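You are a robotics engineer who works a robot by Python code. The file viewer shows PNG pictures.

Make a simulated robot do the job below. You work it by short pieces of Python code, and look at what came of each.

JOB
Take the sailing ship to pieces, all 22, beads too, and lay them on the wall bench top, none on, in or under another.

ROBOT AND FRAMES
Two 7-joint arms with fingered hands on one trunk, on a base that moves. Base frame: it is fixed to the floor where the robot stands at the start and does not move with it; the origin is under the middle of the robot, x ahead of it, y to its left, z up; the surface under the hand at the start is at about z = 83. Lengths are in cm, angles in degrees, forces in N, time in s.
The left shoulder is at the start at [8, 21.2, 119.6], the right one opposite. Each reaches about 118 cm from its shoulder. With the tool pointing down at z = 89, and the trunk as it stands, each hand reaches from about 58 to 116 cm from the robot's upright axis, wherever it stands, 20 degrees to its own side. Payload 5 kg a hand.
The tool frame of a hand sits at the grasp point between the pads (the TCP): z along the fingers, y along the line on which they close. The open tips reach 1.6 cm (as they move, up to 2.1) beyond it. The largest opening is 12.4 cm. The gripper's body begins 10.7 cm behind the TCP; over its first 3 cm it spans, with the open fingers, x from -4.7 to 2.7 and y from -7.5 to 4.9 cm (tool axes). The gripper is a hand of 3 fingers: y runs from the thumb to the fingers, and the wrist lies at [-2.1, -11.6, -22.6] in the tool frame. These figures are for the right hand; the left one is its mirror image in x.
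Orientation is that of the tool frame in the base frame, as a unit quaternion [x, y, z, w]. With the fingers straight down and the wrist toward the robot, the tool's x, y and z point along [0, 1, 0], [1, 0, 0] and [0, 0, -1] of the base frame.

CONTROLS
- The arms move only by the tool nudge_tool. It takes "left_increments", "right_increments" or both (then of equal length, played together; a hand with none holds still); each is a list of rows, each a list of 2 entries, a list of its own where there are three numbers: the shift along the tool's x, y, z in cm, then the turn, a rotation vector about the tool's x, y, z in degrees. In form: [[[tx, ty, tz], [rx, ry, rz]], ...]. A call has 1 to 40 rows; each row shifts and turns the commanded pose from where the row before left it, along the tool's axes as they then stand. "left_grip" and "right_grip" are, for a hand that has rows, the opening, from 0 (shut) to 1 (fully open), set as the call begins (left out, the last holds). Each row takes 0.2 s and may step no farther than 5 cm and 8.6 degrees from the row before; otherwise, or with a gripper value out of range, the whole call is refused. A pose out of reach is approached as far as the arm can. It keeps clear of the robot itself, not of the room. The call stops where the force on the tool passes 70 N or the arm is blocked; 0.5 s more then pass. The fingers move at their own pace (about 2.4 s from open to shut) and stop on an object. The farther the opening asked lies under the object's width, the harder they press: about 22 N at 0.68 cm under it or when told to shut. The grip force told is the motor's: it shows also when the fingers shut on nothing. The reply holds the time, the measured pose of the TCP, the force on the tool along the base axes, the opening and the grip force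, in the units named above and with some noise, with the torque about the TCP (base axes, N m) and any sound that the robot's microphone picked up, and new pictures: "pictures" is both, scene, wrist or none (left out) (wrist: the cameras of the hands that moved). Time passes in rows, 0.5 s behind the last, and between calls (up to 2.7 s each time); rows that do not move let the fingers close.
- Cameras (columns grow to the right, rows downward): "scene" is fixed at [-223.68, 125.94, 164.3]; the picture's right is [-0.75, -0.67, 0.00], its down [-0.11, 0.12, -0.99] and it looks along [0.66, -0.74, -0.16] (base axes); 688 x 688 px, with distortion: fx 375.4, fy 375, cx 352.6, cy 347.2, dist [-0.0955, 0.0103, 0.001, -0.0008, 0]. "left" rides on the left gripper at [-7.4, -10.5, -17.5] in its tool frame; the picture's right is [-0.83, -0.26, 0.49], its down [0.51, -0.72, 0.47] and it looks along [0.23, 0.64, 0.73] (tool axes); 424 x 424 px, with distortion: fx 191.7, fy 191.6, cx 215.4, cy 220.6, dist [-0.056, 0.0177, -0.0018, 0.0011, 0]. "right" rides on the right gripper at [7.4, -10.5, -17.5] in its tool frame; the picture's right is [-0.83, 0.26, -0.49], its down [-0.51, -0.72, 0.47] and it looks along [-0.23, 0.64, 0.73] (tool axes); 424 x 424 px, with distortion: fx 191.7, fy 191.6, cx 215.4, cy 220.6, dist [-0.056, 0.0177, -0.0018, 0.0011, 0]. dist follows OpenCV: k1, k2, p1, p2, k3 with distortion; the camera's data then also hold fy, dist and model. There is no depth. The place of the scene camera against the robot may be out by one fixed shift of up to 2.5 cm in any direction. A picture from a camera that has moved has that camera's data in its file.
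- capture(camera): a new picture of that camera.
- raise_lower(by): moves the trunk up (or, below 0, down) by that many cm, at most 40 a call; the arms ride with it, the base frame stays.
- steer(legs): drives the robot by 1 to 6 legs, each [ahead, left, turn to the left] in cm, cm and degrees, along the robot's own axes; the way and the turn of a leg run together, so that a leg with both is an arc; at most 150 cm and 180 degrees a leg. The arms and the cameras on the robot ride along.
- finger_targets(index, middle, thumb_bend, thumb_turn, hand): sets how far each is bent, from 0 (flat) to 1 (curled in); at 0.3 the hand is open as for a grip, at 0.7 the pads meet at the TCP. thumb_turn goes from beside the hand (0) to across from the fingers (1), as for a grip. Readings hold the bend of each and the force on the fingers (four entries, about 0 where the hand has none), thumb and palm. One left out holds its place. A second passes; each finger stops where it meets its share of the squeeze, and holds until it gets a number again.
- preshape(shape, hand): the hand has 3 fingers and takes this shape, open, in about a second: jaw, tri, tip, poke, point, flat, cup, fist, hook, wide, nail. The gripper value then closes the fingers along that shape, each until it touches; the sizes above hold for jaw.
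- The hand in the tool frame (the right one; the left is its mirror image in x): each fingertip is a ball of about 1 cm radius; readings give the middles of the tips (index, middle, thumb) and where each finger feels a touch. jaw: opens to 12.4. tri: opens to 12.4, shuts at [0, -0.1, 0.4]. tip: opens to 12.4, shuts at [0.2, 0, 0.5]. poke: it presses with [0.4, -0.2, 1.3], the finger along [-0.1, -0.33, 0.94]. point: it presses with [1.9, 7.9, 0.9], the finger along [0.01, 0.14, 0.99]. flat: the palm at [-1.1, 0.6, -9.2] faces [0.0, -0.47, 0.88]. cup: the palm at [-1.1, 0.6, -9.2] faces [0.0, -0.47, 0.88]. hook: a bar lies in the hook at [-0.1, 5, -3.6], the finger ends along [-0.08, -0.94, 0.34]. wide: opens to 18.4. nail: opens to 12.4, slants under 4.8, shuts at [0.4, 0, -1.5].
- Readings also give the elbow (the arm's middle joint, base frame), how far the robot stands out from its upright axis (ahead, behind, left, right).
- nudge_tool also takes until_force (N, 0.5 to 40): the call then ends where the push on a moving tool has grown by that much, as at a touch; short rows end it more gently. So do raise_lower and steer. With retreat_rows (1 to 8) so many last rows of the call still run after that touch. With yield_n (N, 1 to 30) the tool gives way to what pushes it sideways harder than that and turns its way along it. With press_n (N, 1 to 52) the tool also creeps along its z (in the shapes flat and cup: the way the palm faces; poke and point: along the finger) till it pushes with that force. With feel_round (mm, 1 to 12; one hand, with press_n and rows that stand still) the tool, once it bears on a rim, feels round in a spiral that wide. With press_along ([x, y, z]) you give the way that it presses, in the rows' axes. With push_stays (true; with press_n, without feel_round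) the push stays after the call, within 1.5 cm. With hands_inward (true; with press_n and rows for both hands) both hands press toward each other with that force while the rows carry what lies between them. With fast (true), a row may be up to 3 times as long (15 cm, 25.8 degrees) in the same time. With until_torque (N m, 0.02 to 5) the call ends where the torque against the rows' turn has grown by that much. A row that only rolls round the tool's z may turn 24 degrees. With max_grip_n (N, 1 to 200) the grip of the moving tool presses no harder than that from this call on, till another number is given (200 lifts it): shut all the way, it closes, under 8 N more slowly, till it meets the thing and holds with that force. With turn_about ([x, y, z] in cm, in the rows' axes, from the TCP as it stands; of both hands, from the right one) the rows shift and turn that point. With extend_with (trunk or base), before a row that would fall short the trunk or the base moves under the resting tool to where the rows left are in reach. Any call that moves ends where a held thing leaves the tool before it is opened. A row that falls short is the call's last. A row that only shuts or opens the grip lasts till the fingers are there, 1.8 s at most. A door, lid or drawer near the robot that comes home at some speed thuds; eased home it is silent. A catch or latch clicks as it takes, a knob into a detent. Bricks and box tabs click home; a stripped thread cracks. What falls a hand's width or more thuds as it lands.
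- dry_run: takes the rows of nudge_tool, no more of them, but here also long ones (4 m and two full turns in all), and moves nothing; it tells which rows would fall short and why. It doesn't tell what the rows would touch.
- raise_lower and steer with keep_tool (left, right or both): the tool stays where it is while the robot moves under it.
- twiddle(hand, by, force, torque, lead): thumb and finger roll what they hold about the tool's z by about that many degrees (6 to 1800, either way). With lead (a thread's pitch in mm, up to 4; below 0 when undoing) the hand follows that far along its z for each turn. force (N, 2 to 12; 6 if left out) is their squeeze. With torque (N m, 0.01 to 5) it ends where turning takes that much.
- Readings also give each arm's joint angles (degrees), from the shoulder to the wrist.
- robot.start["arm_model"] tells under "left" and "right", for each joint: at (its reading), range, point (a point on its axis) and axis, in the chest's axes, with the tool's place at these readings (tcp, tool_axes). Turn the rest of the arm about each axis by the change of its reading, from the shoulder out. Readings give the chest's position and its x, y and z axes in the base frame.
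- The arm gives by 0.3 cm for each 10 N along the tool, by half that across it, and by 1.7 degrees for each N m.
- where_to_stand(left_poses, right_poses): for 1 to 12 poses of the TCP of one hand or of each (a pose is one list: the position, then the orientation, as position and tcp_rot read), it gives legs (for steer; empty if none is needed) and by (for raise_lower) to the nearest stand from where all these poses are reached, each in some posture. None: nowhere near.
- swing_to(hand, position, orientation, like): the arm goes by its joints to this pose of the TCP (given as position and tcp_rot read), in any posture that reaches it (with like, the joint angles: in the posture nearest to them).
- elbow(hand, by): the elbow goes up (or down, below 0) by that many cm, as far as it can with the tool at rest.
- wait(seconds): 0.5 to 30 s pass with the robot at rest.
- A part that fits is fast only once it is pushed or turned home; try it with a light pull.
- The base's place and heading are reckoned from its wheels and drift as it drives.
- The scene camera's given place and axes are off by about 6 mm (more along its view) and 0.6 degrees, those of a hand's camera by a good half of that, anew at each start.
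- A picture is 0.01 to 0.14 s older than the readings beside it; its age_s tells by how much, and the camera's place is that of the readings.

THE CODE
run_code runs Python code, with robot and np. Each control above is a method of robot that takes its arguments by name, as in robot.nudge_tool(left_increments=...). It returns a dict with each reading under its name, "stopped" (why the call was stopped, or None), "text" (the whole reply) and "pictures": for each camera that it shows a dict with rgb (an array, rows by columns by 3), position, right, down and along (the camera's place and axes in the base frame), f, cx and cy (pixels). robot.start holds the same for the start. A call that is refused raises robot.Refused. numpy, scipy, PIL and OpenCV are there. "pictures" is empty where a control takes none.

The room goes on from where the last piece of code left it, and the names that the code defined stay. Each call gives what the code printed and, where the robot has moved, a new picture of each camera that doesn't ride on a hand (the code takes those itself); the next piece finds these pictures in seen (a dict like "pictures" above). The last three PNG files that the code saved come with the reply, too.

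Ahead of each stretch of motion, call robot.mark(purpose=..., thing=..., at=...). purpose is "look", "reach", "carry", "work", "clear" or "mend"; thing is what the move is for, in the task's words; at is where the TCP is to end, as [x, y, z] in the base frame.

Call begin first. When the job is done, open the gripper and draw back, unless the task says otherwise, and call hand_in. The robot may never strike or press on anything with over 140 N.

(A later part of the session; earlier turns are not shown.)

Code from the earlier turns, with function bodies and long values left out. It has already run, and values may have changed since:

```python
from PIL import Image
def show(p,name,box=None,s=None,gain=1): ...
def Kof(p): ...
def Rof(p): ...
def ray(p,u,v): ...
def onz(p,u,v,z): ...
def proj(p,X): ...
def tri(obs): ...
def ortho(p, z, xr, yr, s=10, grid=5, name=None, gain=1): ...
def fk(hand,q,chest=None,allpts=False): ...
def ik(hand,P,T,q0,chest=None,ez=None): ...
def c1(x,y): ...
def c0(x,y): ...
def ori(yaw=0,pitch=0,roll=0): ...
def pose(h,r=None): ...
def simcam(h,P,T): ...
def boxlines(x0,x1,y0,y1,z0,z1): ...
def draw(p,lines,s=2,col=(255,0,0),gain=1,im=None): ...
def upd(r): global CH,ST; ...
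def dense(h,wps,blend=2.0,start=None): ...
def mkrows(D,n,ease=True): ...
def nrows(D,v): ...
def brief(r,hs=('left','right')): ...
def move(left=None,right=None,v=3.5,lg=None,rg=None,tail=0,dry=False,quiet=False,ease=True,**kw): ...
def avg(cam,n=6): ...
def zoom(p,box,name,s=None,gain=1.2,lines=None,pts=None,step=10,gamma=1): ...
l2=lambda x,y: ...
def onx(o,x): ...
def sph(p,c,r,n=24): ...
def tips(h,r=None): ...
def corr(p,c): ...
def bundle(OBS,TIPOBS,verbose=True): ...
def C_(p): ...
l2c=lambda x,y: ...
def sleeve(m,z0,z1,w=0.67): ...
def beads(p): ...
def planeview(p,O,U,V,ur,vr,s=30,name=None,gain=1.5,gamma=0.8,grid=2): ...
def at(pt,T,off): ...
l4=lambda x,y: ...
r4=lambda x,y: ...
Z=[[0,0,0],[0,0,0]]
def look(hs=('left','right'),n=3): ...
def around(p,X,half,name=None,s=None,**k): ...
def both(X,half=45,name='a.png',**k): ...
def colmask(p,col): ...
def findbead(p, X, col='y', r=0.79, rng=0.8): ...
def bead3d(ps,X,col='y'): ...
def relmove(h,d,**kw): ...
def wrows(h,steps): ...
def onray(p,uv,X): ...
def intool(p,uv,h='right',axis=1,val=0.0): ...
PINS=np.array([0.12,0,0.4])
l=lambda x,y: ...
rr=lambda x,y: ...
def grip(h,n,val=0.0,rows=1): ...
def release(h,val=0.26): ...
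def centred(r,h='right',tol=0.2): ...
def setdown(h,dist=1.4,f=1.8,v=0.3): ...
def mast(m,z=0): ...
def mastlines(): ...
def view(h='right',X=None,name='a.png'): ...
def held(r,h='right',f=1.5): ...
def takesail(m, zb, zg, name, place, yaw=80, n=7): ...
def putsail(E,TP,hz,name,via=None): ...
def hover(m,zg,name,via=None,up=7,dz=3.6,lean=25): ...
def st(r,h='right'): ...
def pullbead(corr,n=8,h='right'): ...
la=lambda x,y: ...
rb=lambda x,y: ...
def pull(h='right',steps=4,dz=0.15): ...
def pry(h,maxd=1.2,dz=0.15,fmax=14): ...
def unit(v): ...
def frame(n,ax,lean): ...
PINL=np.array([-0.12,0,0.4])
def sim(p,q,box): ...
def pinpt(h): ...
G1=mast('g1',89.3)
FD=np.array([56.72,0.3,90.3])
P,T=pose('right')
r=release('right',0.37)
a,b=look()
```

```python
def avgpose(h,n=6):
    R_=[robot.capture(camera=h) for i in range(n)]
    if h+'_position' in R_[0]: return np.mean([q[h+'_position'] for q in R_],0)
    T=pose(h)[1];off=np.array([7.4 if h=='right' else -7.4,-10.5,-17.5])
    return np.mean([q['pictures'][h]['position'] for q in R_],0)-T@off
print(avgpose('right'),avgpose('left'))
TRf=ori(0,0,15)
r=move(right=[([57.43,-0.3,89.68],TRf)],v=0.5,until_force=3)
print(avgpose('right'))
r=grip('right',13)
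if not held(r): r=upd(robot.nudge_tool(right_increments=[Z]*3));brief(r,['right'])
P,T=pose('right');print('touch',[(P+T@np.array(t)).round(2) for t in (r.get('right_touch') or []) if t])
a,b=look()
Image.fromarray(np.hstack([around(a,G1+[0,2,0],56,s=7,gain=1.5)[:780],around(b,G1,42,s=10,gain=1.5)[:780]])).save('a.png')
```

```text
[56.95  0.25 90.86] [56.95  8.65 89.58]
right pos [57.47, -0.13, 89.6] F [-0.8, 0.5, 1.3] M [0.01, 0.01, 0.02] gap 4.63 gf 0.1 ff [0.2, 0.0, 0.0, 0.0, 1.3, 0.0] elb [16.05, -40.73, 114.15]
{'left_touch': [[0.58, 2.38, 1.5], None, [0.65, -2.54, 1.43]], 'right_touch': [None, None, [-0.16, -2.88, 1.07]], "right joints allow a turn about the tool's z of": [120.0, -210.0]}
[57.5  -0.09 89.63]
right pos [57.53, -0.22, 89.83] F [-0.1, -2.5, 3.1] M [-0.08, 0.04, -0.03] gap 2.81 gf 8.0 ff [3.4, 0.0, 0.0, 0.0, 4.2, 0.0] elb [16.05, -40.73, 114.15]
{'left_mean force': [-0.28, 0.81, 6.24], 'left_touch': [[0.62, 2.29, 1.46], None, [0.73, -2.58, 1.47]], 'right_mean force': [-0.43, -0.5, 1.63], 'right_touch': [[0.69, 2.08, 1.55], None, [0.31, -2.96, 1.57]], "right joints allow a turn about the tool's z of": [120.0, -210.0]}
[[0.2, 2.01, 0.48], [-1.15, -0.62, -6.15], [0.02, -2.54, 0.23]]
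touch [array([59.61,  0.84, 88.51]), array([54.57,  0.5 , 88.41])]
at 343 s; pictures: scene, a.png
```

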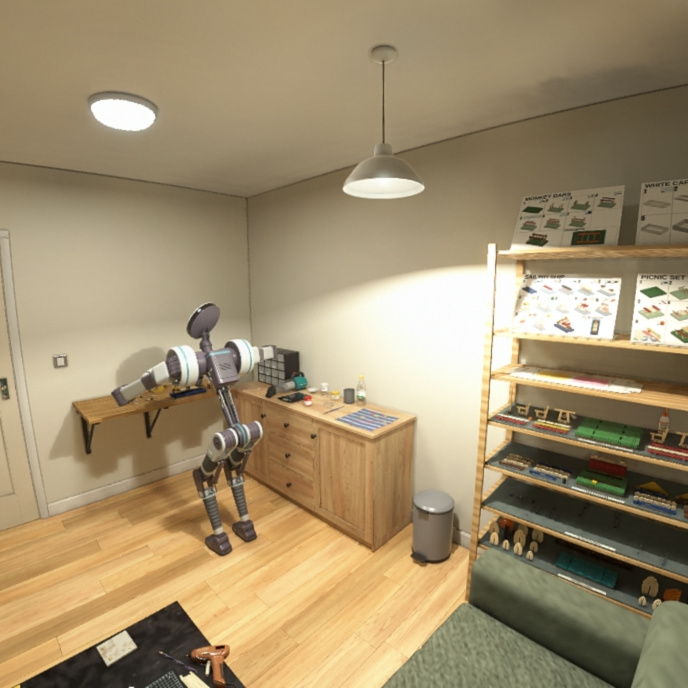

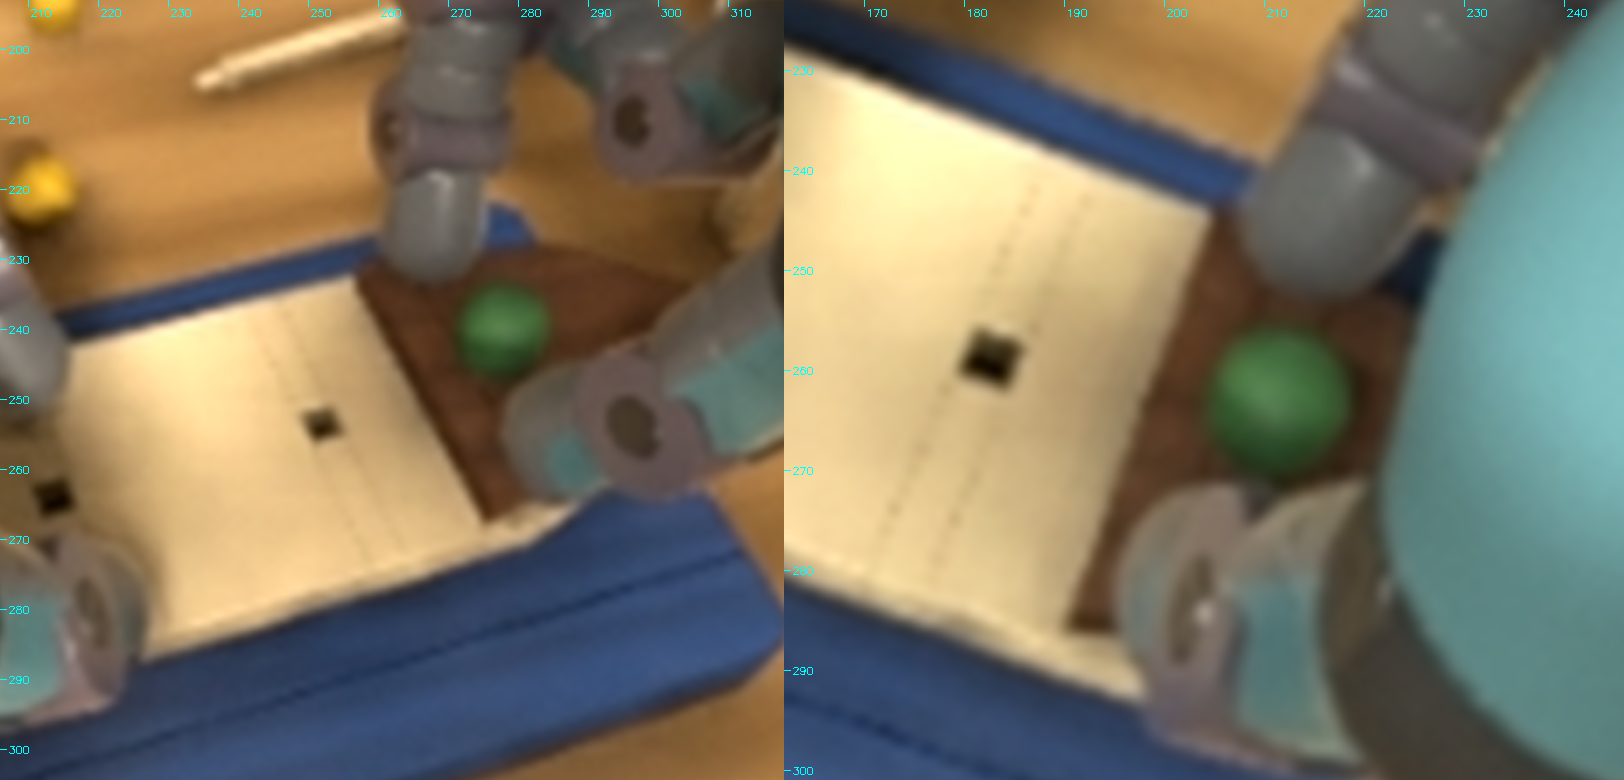

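```python
Pl,Tl=pose('left');Pr,Tr=pose('right')
oR=np.array([0.62,0,1.56]);oL=np.array([0.68,0,1.47])
TR2=ori(0,0,-6);TL2=ori(-1.3,0,-45)
WL=[at(Pl+Tl@oL,TL2,oL)];WR=[at(Pr+Tr@oR+[-0.05,0,-0.2],TR2,oR)]
move(left=WL,right=WR,dry=True,v=1)
r=move(left=WL,right=WR,v=0.6,rg=0.0,max_grip_n=5)
P,T=pose('right');print('touch',[(P+T@np.array(t)).round(2) for t in (r.get('right_touch') or []) if t],r['right_fingertips'])
a,b=look()
Image.fromarray(np.hstack([around(a,G1+[0,2,0],56,s=7,gain=1.5)[:780],around(b,G1,42,s=10,gain=1.5)[:780]])).save('a.png')
```

```text
13 every row is in reach
left fingertips at the last pose, as now bent (base frame): [[59.1, 8.4, 88.8], [56.6, 13.8, 92.1], [54.5, 8.8, 88.8]]
right fingertips at the last pose, as now bent (base frame): [[59.4, 0.6, 89.2], [56.9, -0.1, 96.0], [54.9, 0.4, 89.4]]
left pos [56.96, 9.04, 89.22] F [0.1, 1.3, 6.6] M [-0.01, 0.09, -0.06] gap 2.52 gf 0.0 ff [0.6, 0.0, 0.0, 0.0, 7.4, 0.0] elb [24.43, 64.79, 95.37]
right pos [57.37, 0.31, 89.79] F [0.7, -1.0, 3.7] M [-0.04, 0.03, 0.0] gap 2.44 gf 5.0 ff [4.5, 0.0, 0.1, 0.0, 4.5, 0.1] elb [21.55, -36.43, 115.79]
{'left_touch': [[0.43, 2.41, 1.5], None, [0.57, -2.64, 1.5]], 'right_touch': [[0.28, 2.04, 1.5], None, [-0.09, -2.8, 1.51]], "left joints allow a turn about the tool's z of": [40.0, -120.0], "right joints allow a turn about the tool's z of": [110.0, -220.0]}
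touch [array([59.42,  0.44, 88.28]), array([54.58,  0.05, 88.28])] [[0.3, 1.9, 0.52], [-1.24, -0.48, -6.86], [-0.08, -2.42, 0.31]]
at 347 s; pictures: scene, a.png
```

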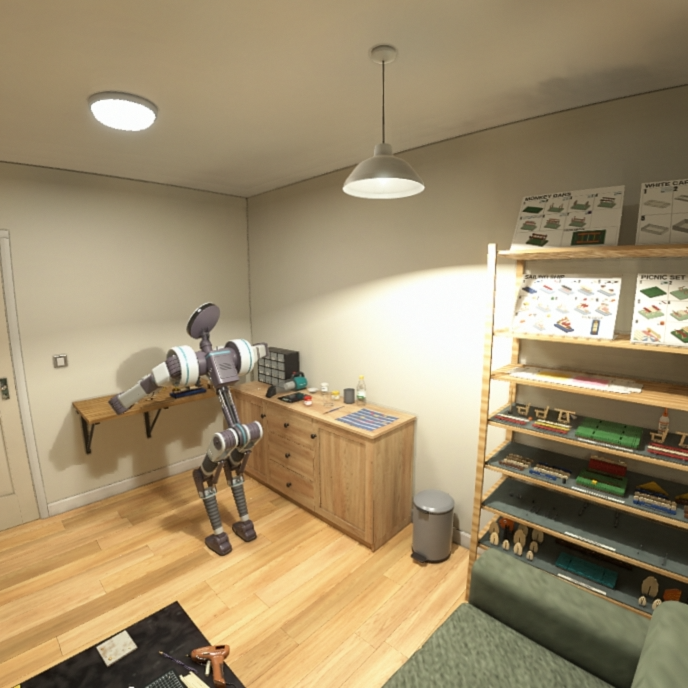

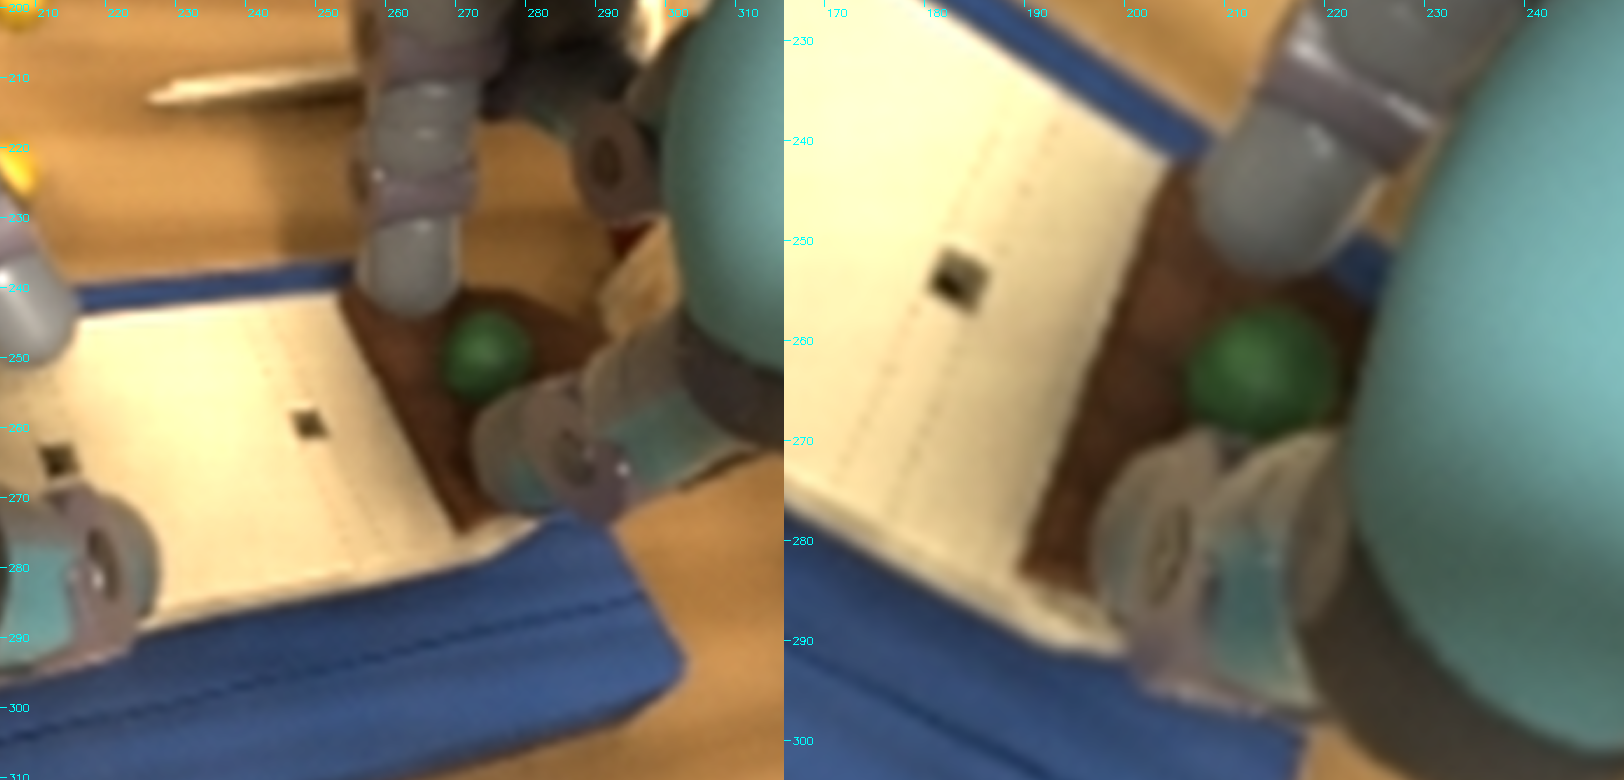

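```python
robot.mark(purpose="work",thing="fore green bead, lifted loose by the fore deck",at=[57.4,0.3,90.3])
r=upd(robot.nudge_tool(right_increments=wrows('right',[[0,0,0.08]])+[Z]*2,right_grip=0.14,max_grip_n=18));st(r,'right');print(r['right_finger_gap'],r['right_grasp_force'])
def pry2(h,maxd=1.0,dz=0.13,fmax=13,fmin=5):
    o='left' if h=='right' else 'right';d=0
    while d<maxd:
        r=upd(robot.nudge_tool(**{h+'_increments':wrows(h,[[0,0,dz]])}));d+=dz
        print(round(d,2),'z',r[h+'_position'][2],'F',r[h+'_ft_force'],'other',r[o+'_ft_force'],'ff',r[h+'_finger forces'],r[h+'_finger_gap'],r.get(h+'_touch'),r.get('heard'),r['stopped'])
        if 'pop' in str(r.get('heard')): return 'pop'
        if r['stopped'] or -r[h+'_ft_force'][2]>fmax or not held(r,h,fmin): return 'stop'
    return 'none'
if held(r,'right',8): print(pry2('right',maxd=0.8))
a,b=look()
Image.fromarray(np.hstack([around(a,G1+[0,2,0],56,s=7,gain=1.5)[:780],around(b,G1,42,s=10,gain=1.5)[:780]])).save('a.png')
```

```text
z 89.96 F [0.2, -4.3, 5.3] ff 9.7 10.5 touch [[0.06, 2.05, 1.57], None, [-0.22, -2.79, 1.62]] tips [0.29, 1.63, 0.44] [-0.19, -2.26, 0.43] None None
1.85 6.8
0.13 z 89.98 F [-0.6, -1.9, 2.2] other [-1.1, 1.0, 7.5] ff [8.7, 0.0, 0.0, 0.0, 9.4, 0.0] 1.99 [[0.07, 1.97, 1.62], None, [-0.15, -2.88, 1.57]] None None
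0.26 z 90.11 F [0.3, -3.2, -0.4] other [-0.8, 2.0, 7.5] ff [6.2, 0.1, 0.0, 0.0, 5.9, 0.0] 1.76 [[-0.06, 2.19, 1.61], None, [-0.23, -2.77, 1.57]] None None
0.39 z 90.17 F [-1.4, -1.6, -1.2] other [-1.0, 0.5, 7.2] ff [3.0, 0.0, 0.0, 0.1, 3.8, 0.0] 1.82 [[0.29, 2.06, 1.72], None, [-0.27, -2.84, 1.56]] None None
stop
at 350 s; pictures: scene, a.png
```

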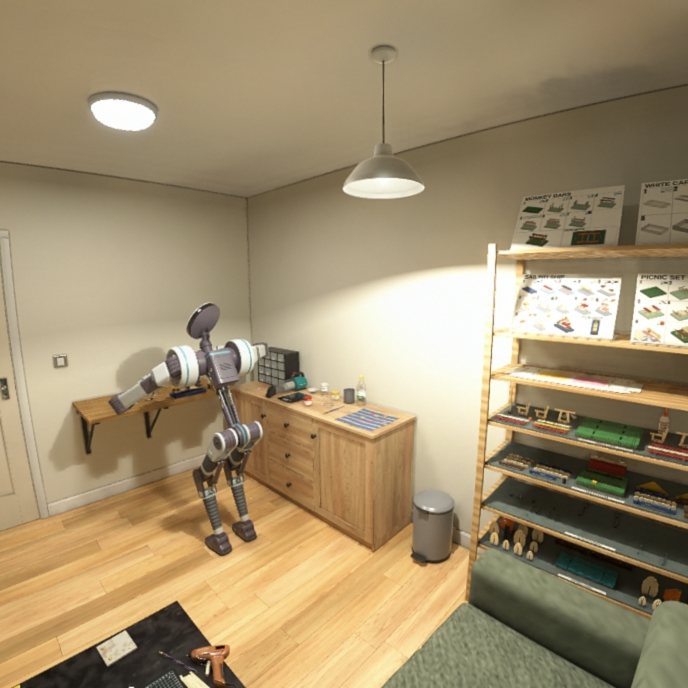

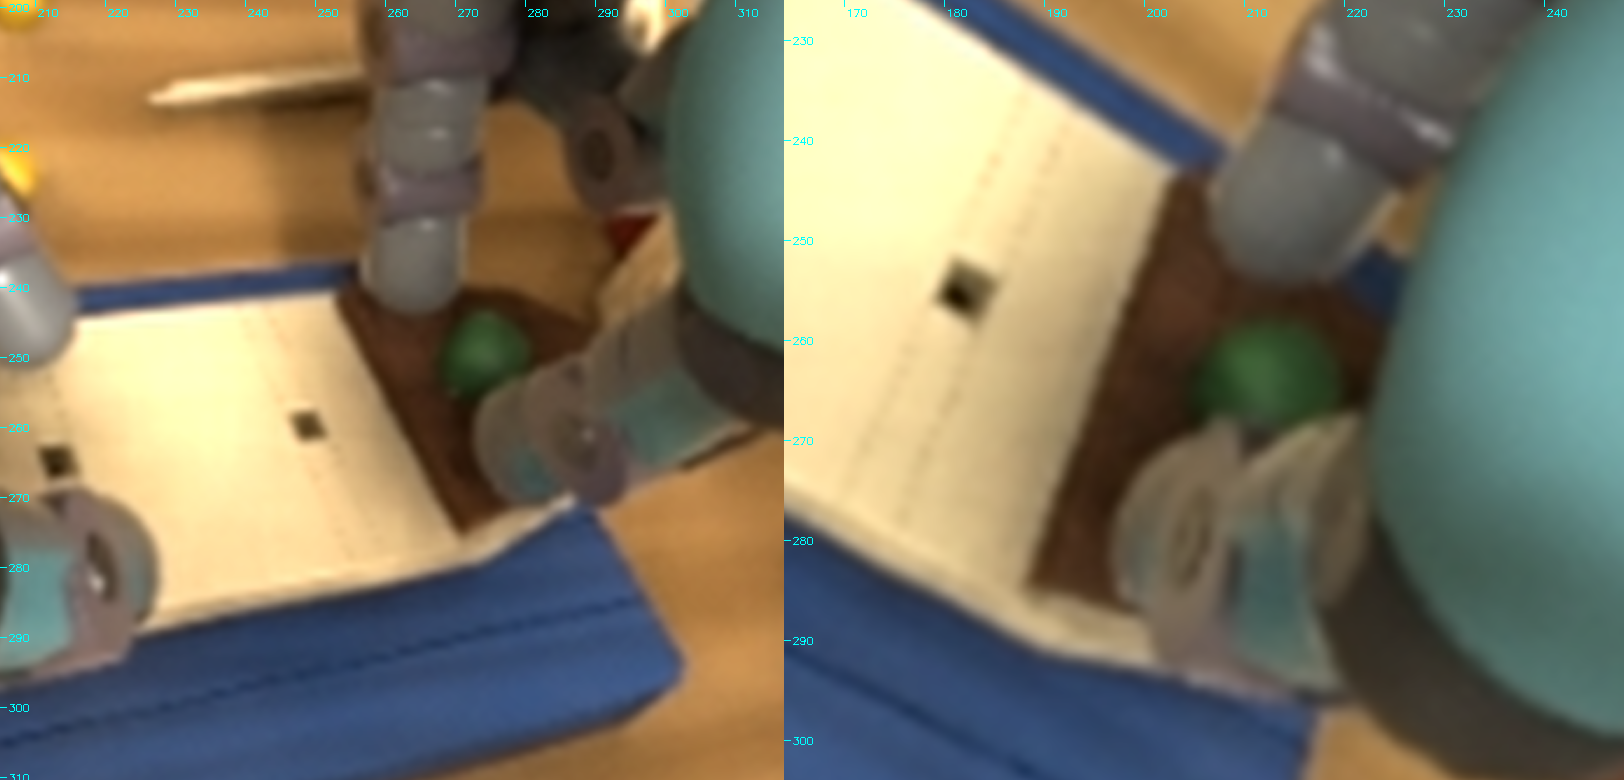

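```python
robot.mark(purpose="mend",thing="light deck at the bow, to lift the fore green bead loose",at=[57.2,1.0,87.9])
TR3=ori(0,0,20);TL3=ori(-0.5,0,-30)
Pl,Tl=pose('left');Pr,Tr=pose('right')
HL=np.array([57.1,7.6,87.5]);GD=np.array([57.2,1.1,87.45])
WL=[(Pl+[0,0,0.8],None,0.4),([57.1,7.8,90.2],TL3)];WR=[(Pr+[0,0,0.4],None,0.2),at(GD+[0,0,2.8],TR3,PINS)]
for k in range(2):
    r=move(left=WL[k and 1:],right=WR[k and 1:],v=1.0,lg=0.58,rg=0.54,quiet=True)
    if not r['stopped']: break
brief(r)
a,b=look()
Image.fromarray(np.hstack([ortho(a,87.9,(50,64),(-6,12),s=45,grid=1,gain=1.4),ortho(b,87.9,(50,64),(-6,12),s=45,grid=1,gain=1.4)])).save('b.png')
```

```text
left pos [57.09, 7.72, 89.88] F [-0.1, 0.0, 0.8] M [0.02, -0.05, 0.02] gap 6.94 gf 0.0 ff [0.0, 0.2, 0.0, 0.0, 0.0, 0.0] elb [28.5, 60.75, 98.8]
right pos [57.16, 0.61, 90.73] F [0.2, -0.6, -0.8] M [0.02, 0.04, -0.03] gap 6.59 gf 0.0 ff [0.0, 0.0, 0.1, 0.0, 0.0, 0.0] elb [15.39, -41.28, 114.11]
{"left joints allow a turn about the tool's z of": [50.0, -110.0], "right joints allow a turn about the tool's z of": [120.0, -210.0]}
at 354 s; pictures: scene, b.png
```

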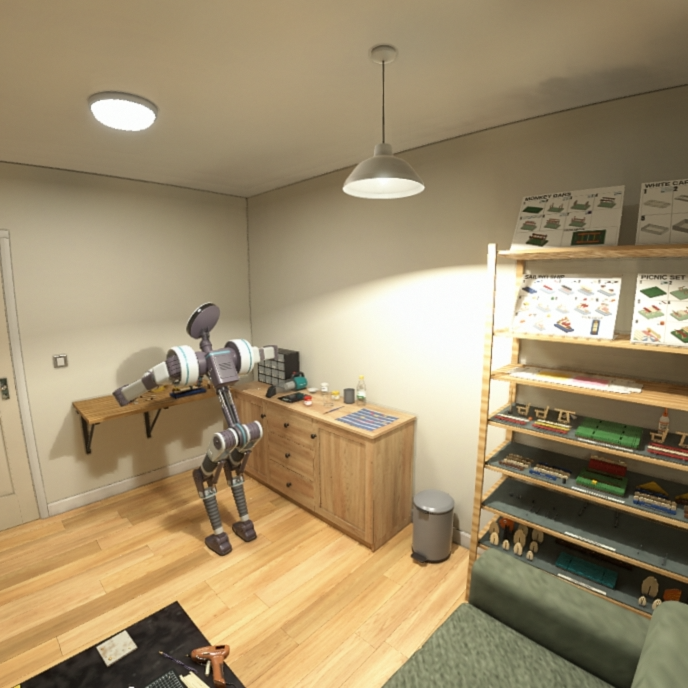

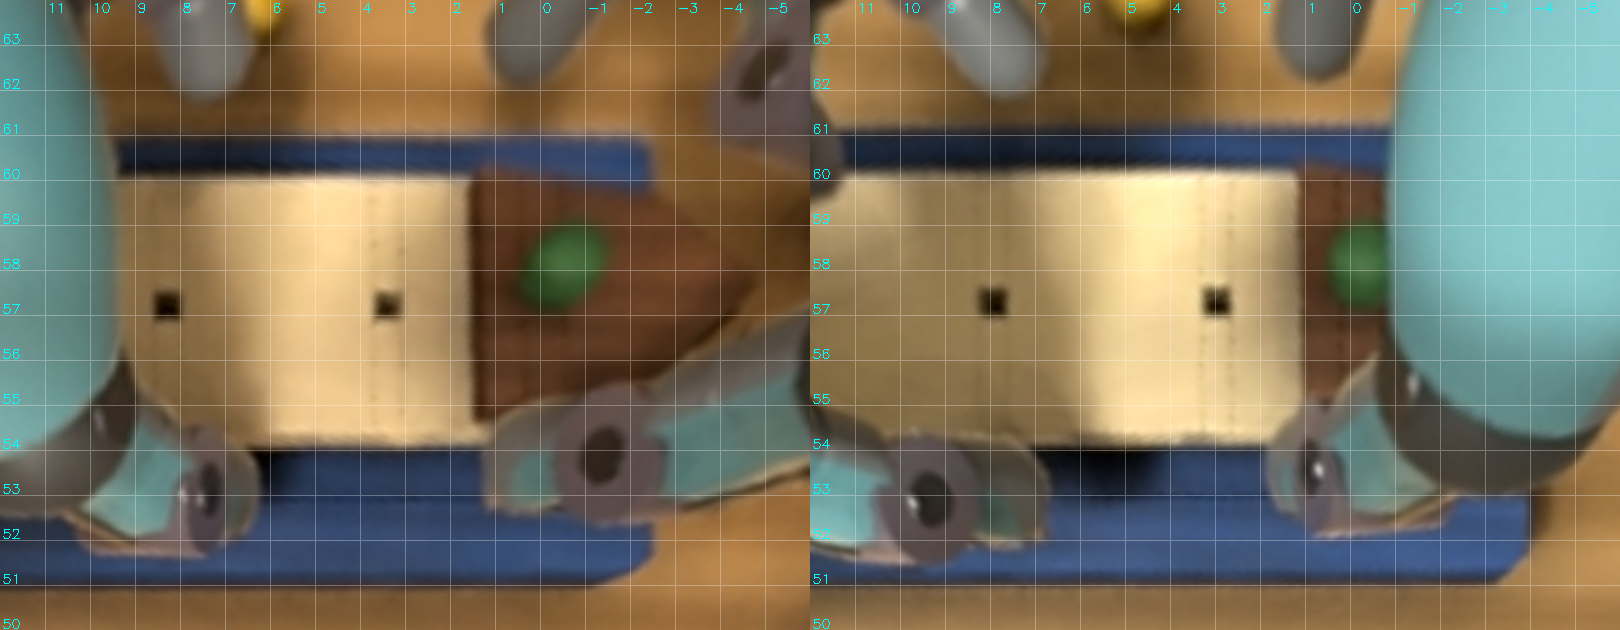

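```python
GD=np.array([57.35,1.0,87.45])
r=move(left=[([57.33,7.6,87.65],TL3)],right=[at(GD,TR3,PINS)],v=0.9,until_force=3)
r=setdown('left',1.0,f=6,v=0.2)
r=upd(robot.nudge_tool(left_increments=wrows('left',[[0,0,-0.3]])));brief(r)
r=grip('right',18)
if not held(r,'right',8): r=upd(robot.nudge_tool(right_increments=[Z]*3));brief(r,['right'])
P,T=pose('right');print('touch',[(P+T@np.array(t)).round(2) for t in (r.get('right_touch') or []) if t])
a,b=look()
Image.fromarray(np.hstack([around(a,G1+[0,2,0],56,s=7,gain=1.5)[:780],around(b,G1,42,s=10,gain=1.5)[:780]])).save('a.png')
```

```text
left pos [57.3, 7.7, 87.81] F [-0.5, -0.1, 0.5] M [0.04, -0.01, 0.02] gap 6.94 gf 0.2 ff [0.1, 0.1, 0.1, 0.0, 0.0, 0.0] elb [28.35, 60.86, 98.41]
right pos [57.31, 0.98, 87.77] F [0.2, 0.0, -0.3] M [0.0, 0.01, 0.02] gap 6.59 gf 0.1 ff [0.1, 0.0, 0.1, 0.0, 0.1, 0.0] elb [15.6, -40.73, 112.88]
{"left joints allow a turn about the tool's z of": [50.0, -110.0], "right joints allow a turn about the tool's z of": [120.0, -210.0]}
left pos [57.26, 7.71, 87.04] F [0.2, 0.1, 4.2] M [-0.01, 0.1, -0.07] gap 6.93 gf 0.0 ff [0.9, 0.1, 0.1, 0.0, 3.2, 0.1] elb [28.25, 60.59, 97.96]
{'left_touch': [[0.81, 4.74, 1.43], None, [0.66, -5.06, 1.51]], "left joints allow a turn about the tool's z of": [50.0, -110.0]}
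left pos [57.24, 7.72, 87.12] F [-0.4, 1.0, 9.9] M [0.02, 0.09, 0.01] gap 7.45 gf 2.2 ff [4.0, 0.1, 0.1, 0.0, 5.8, 0.1] elb [28.3, 60.82, 97.6]
right pos [57.34, 0.93, 87.83] F [-0.5, -1.1, 0.2] M [0.02, 0.01, 0.02] gap 6.59 gf 0.1 ff [0.0, 0.0, 0.0, 0.0, 0.1, 0.1] elb [15.6, -40.73, 112.88]
{'left_touch': [[0.74, 4.88, 1.47], None, [0.58, -5.06, 1.51]], "left joints allow a turn about the tool's z of": [50.0, -110.0]}
right pos [57.36, 0.94, 87.81] F [-0.2, 0.0, 0.4] M [0.03, -0.02, -0.04] gap 4.65 gf 17.2 ff [17.7, 0.0, 0.0, 0.1, 17.2, 0.0] elb [15.6, -40.73, 112.88]
{'left_mean force': [0.49, 1.21, 9.92], 'left_touch': [[0.65, 4.63, 1.43], None, [0.49, -4.69, 1.46]], 'right_mean force': [0.25, 0.16, 0.01], 'right_touch': [[-0.02, 2.75, 0.52], None, [0.04, -3.05, 0.36]], "right joints allow a turn about the tool's z of": [120.0, -210.0]}
[[0.07, 3.0, 0.5], [-1.34, -0.53, -6.38], [-0.02, -3.77, 0.47]]
touch [array([60.11,  1.09, 87.32]), array([54.31,  1.1 , 87.48])]
at 360 s; pictures: scene, a.png
```

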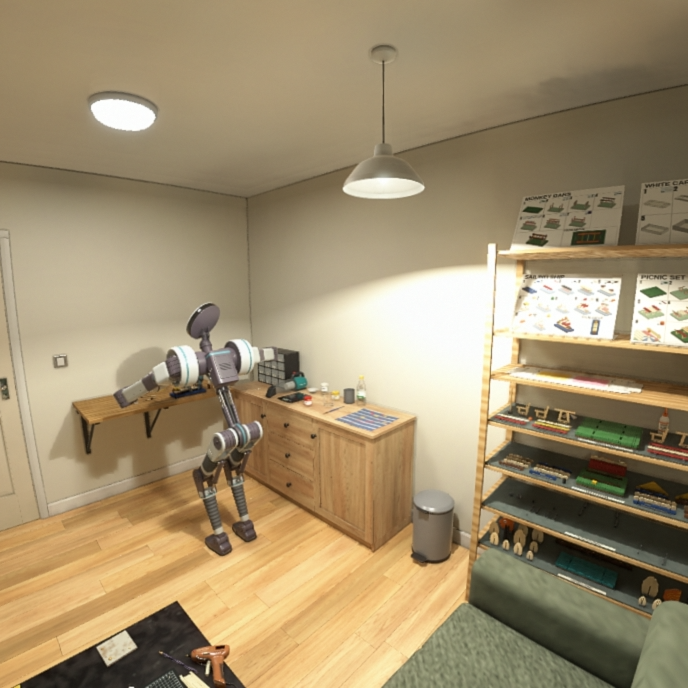

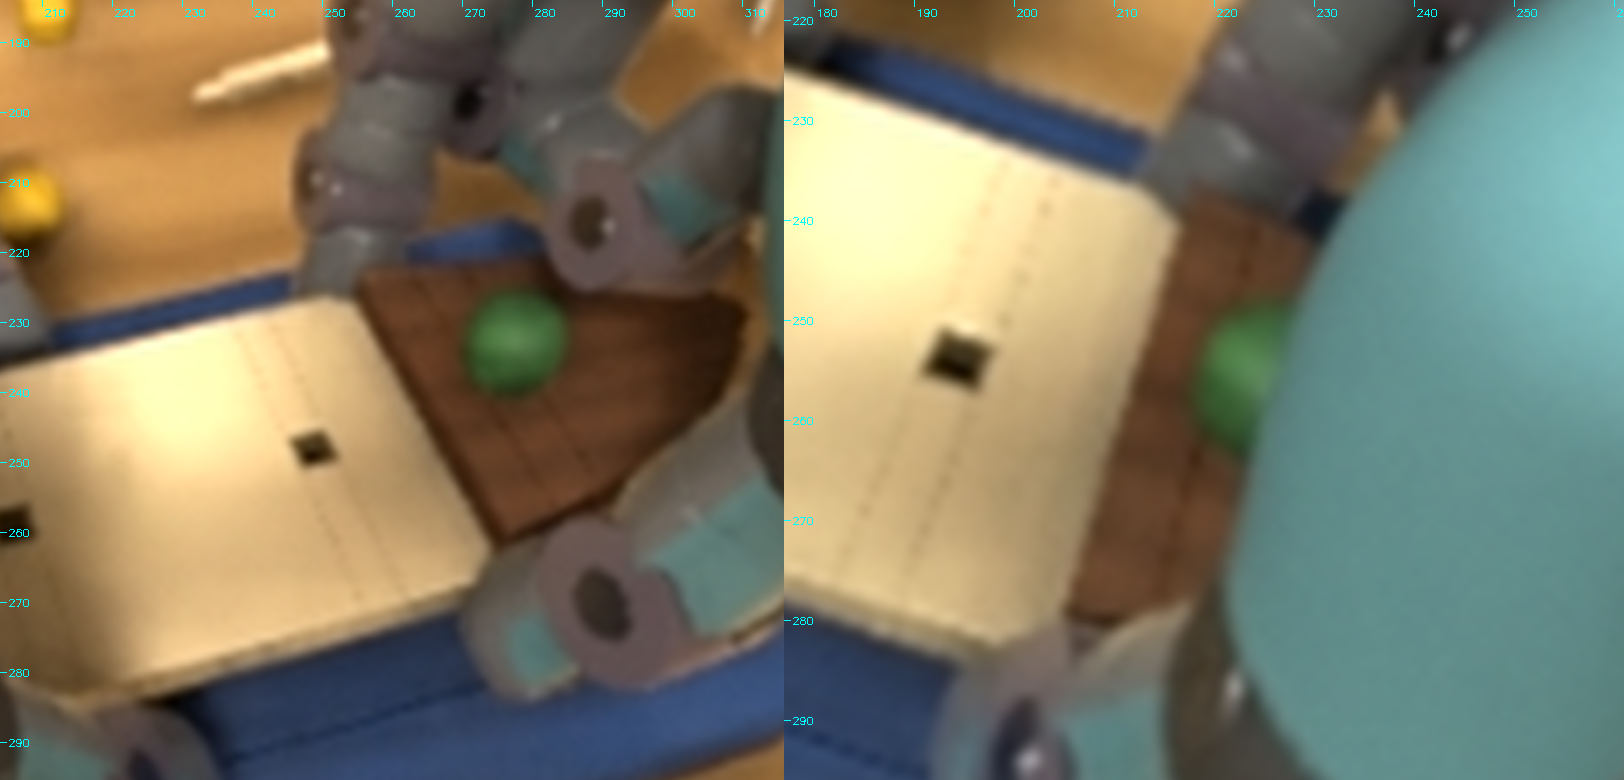

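```python
robot.mark(purpose="work",thing="fore green bead, lifted loose by the deck",at=[57.35,0.95,88.3])
print(pry2('right',maxd=0.9,dz=0.13,fmax=14,fmin=6))
a,b=look()
Image.fromarray(np.hstack([around(a,G1+[0,2,0],56,s=7,gain=1.5)[:780],around(b,G1,42,s=10,gain=1.5)[:780]])).save('a.png')
```

```text
0.13 z 87.87 F [-0.4, 0.8, -0.8] other [0.2, 1.6, 9.8] ff [17.5, 0.0, 0.0, 0.0, 17.5, 0.1] 4.63 [[-0.02, 2.69, 0.47], None, [-0.03, -3.15, 0.41]] None None
0.26 z 87.95 F [-0.2, -0.6, -3.1] other [0.5, 2.6, 11.5] ff [17.3, 0.1, 0.1, 0.0, 17.4, 0.1] 4.62 [[0.02, 2.67, 0.5], None, [-0.05, -3.05, 0.37]] None None
0.39 z 87.99 F [-0.1, 0.3, -6.3] other [-0.3, 1.0, 10.0] ff [16.9, 0.0, 0.0, 0.1, 17.2, 0.0] 4.6 [[-0.04, 2.68, 0.47], None, [0.04, -3.09, 0.37]] None None
0.52 z 88.1 F [0.3, 0.1, -0.6] other [1.4, 1.3, 9.3] ff [18.3, 0.0, 0.0, 0.0, 18.0, 0.0] 4.59 [[0.06, 2.58, 0.53], None, [0.01, -3.19, 0.42]] pop None
pop
at 363 s; pictures: scene, a.png
```

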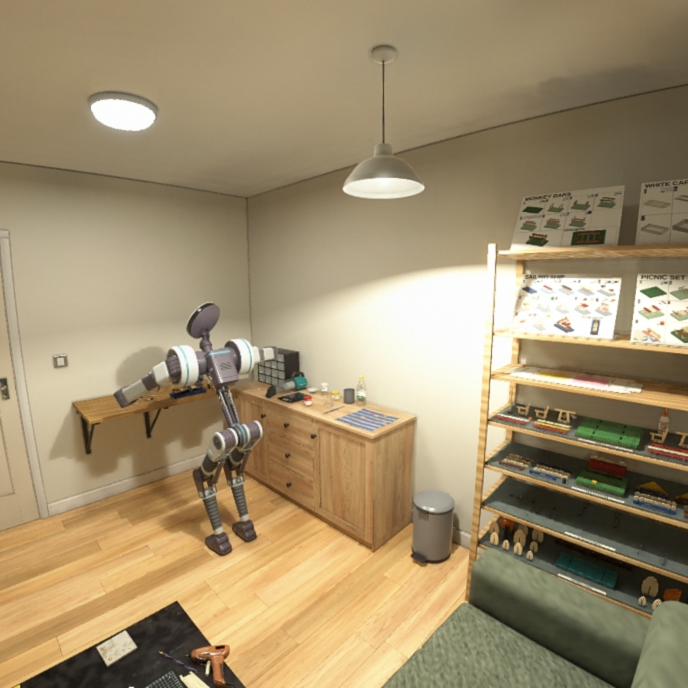

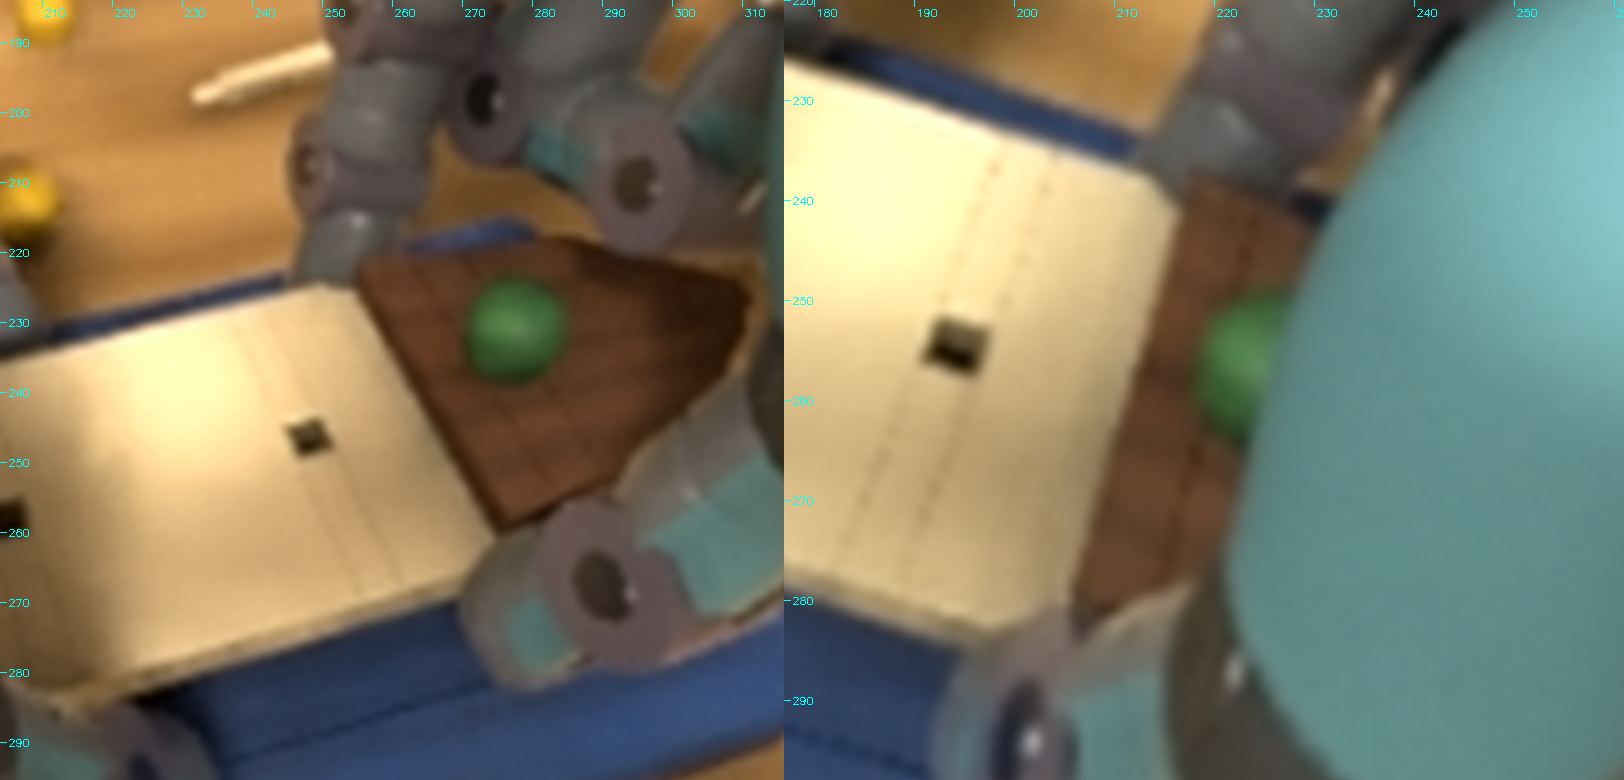

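```python
r=upd(robot.nudge_tool(right_increments=wrows('right',[[0,0,-0.17]]*2)));st(r,'right')
r=release('right',0.52);st(r,'right')
G1=np.array([57.28,0.0,89.35]);CB=np.array([57.15,17.2,89.85]);TR0=ori(0,0,0);TL=ori(0,0,-12)
robot.mark(purpose="reach",thing="fore green bead and cabin",at=list(map(float,G1+[0,0,0.8])))
for k in range(2):
    Pl,_=pose('left');Pr,_=pose('right')
    r=move(left=[([Pl[0],Pl[1],91.5],None,1.5),at(CB+[0,0,3],TL,PINL)],right=[([Pr[0],Pr[1],90.5],None,1),(G1+[0.1,-0.1,2.2],TR0)],v=2.2,quiet=True)
    if not r['stopped']: break
brief(r)
a,b=look()
G1=bead3d([a,b],G1,'g')
print(intool(b,findbead(b,G1,'g')[0],'right',1,-0.1),onz(b,*findbead(b,G1,'g')[0],89.35))
Image.fromarray(np.hstack([ortho(a,90.15,(52,62),(12,22),s=70,grid=1,gain=1.4),around(b,G1,35,s=10,gain=1.5,pts=[G1])[:700]])).save('a.png')
```

```text
z 87.84 F [-1.9, -1.3, -0.1] ff 17.2 18.8 touch [[-0.02, 2.53, 0.53], None, [-0.02, -3.16, 0.48]] tips [0.12, 3.1, 0.47] [-0.02, -3.77, 0.47] None None
  z 87.79 F [-0.5, 1.7, 0.3] ff 0.1 0.0 touch None tips [-0.02, 4.19, 0.49] [0.03, -4.38, 0.41] None None
left pos [57.09, 17.17, 92.72] F [-0.4, 0.2, -0.1] M [0.0, -0.01, -0.03] gap 6.95 gf 0.1 ff [0.1, 0.0, 0.0, 0.0, 0.1, 0.1] elb [29.58, 64.6, 105.4]
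right pos [57.51, -0.12, 91.47] F [0.2, 1.3, 0.6] M [-0.02, 0.03, 0.01] gap 6.55 gf 0.0 ff [0.0, 0.0, 0.0, 0.1, 0.0, 0.0] elb [19.99, -38.46, 115.87]
{"left joints allow a turn about the tool's z of": [230.0, -100.0], "right joints allow a turn about the tool's z of": [130.0, -220.0]}
bead [58.17 -0.81 87.77] shift [ 0.89 -0.81 -1.58] [array([-0.2, -0.3]), array([-0.2,  0.3])] [np.float64(2.17), np.float64(2.18)]
[-0.19 -0.1   2.09] [57.42 -0.3  89.35]
at 368 s; pictures: scene, a.png
```

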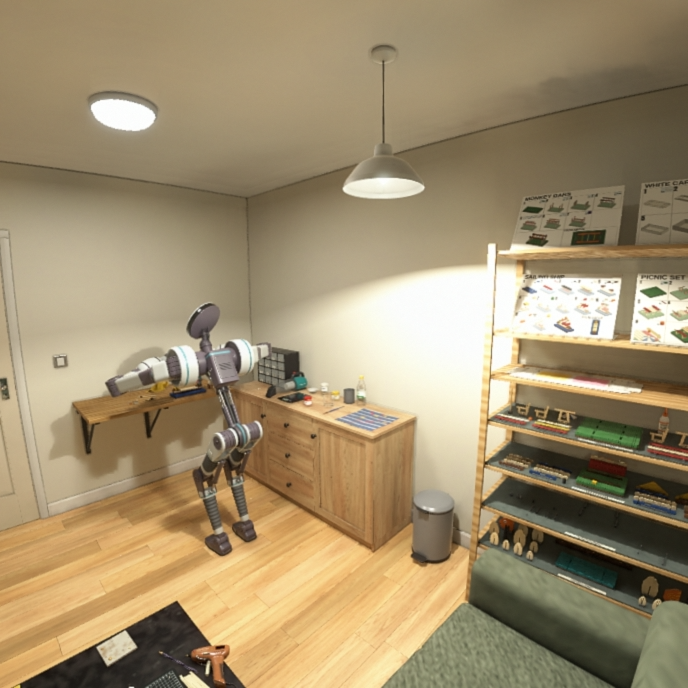

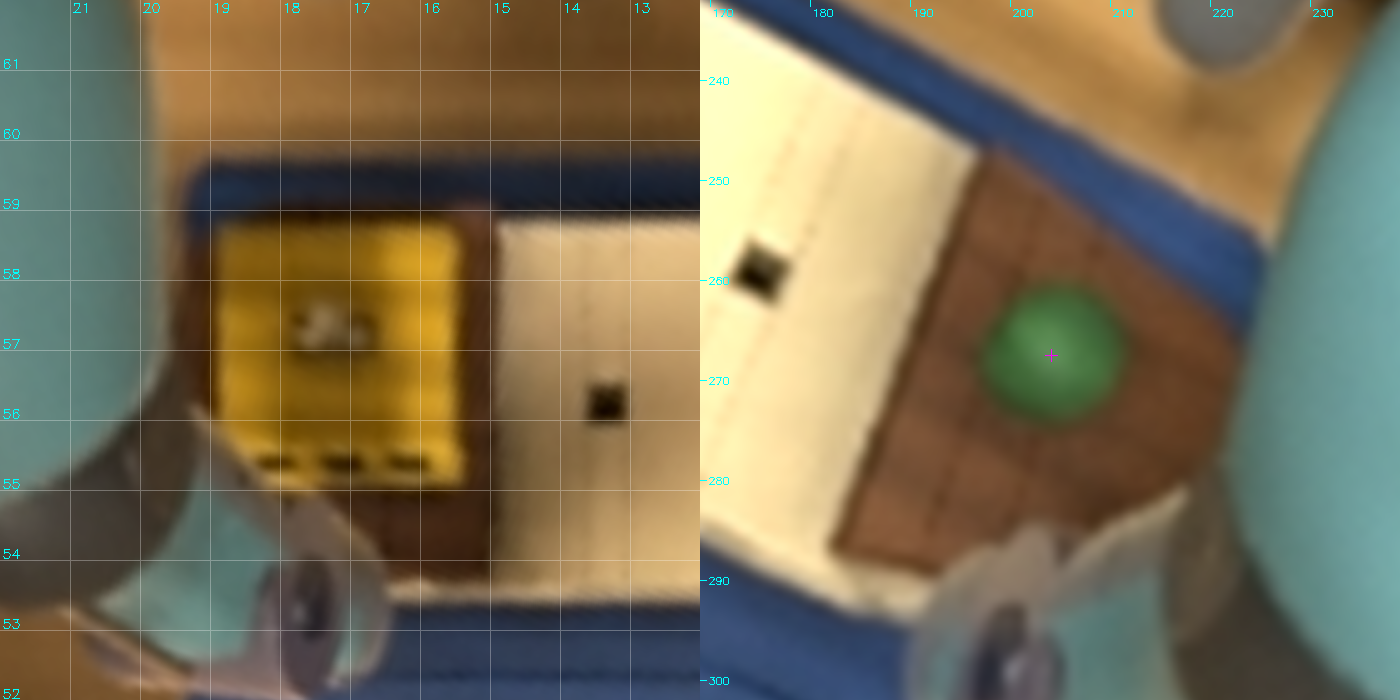

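```python
G1=np.array([57.42,-0.3,89.35])
r=move(left=[([57.28,17.4,91.3],TL)],right=[([57.52,-0.43,91.0],TR0)],v=0.3,lg=0.38,rg=0.24,quiet=True)
r=move(left=[([57.28,17.4,90.33],TL)],right=[([57.52,-0.43,90.2],TR0)],v=0.35,until_force=2.5)
b=look(['right'])[0];uv,s=findbead(b,G1,'g');print(uv,s,intool(b,uv,'right',1,-0.1),intool(b,uv,'right',2,0.85),avgpose('right'),avgpose('left'))
a=look(['left'])[0]
Image.fromarray(np.hstack([around(a,CB,35,s=10,gain=1.6)[:700],around(b,G1,35,s=10,gain=1.6,pts=[G1])[:700]])).save('a.png')
```

```text
left pos [57.44, 17.55, 90.37] F [0.5, -0.1, -1.2] M [-0.02, 0.03, 0.01] gap 4.63 gf 0.1 ff [0.0, 0.0, 0.0, 0.0, 0.0, 0.0] elb [29.04, 64.47, 104.05]
right pos [57.56, -0.41, 90.23] F [-0.2, -0.5, 0.3] M [-0.02, 0.0, -0.01] gap 2.68 gf 0.1 ff [0.0, 0.1, 0.0, 0.0, 0.1, 0.0] elb [20.16, -38.33, 115.27]
{"left joints allow a turn about the tool's z of": [230.0, -100.0], "right joints allow a turn about the tool's z of": [120.0, -220.0]}
[206.67 262.11] 2.23985787595872 [ 0.14 -0.1   1.12] [ 0.24 -0.25  0.85] [57.41 -0.56 90.09] [57.37 17.57 90.54]
at 371 s; pictures: scene, a.png
```

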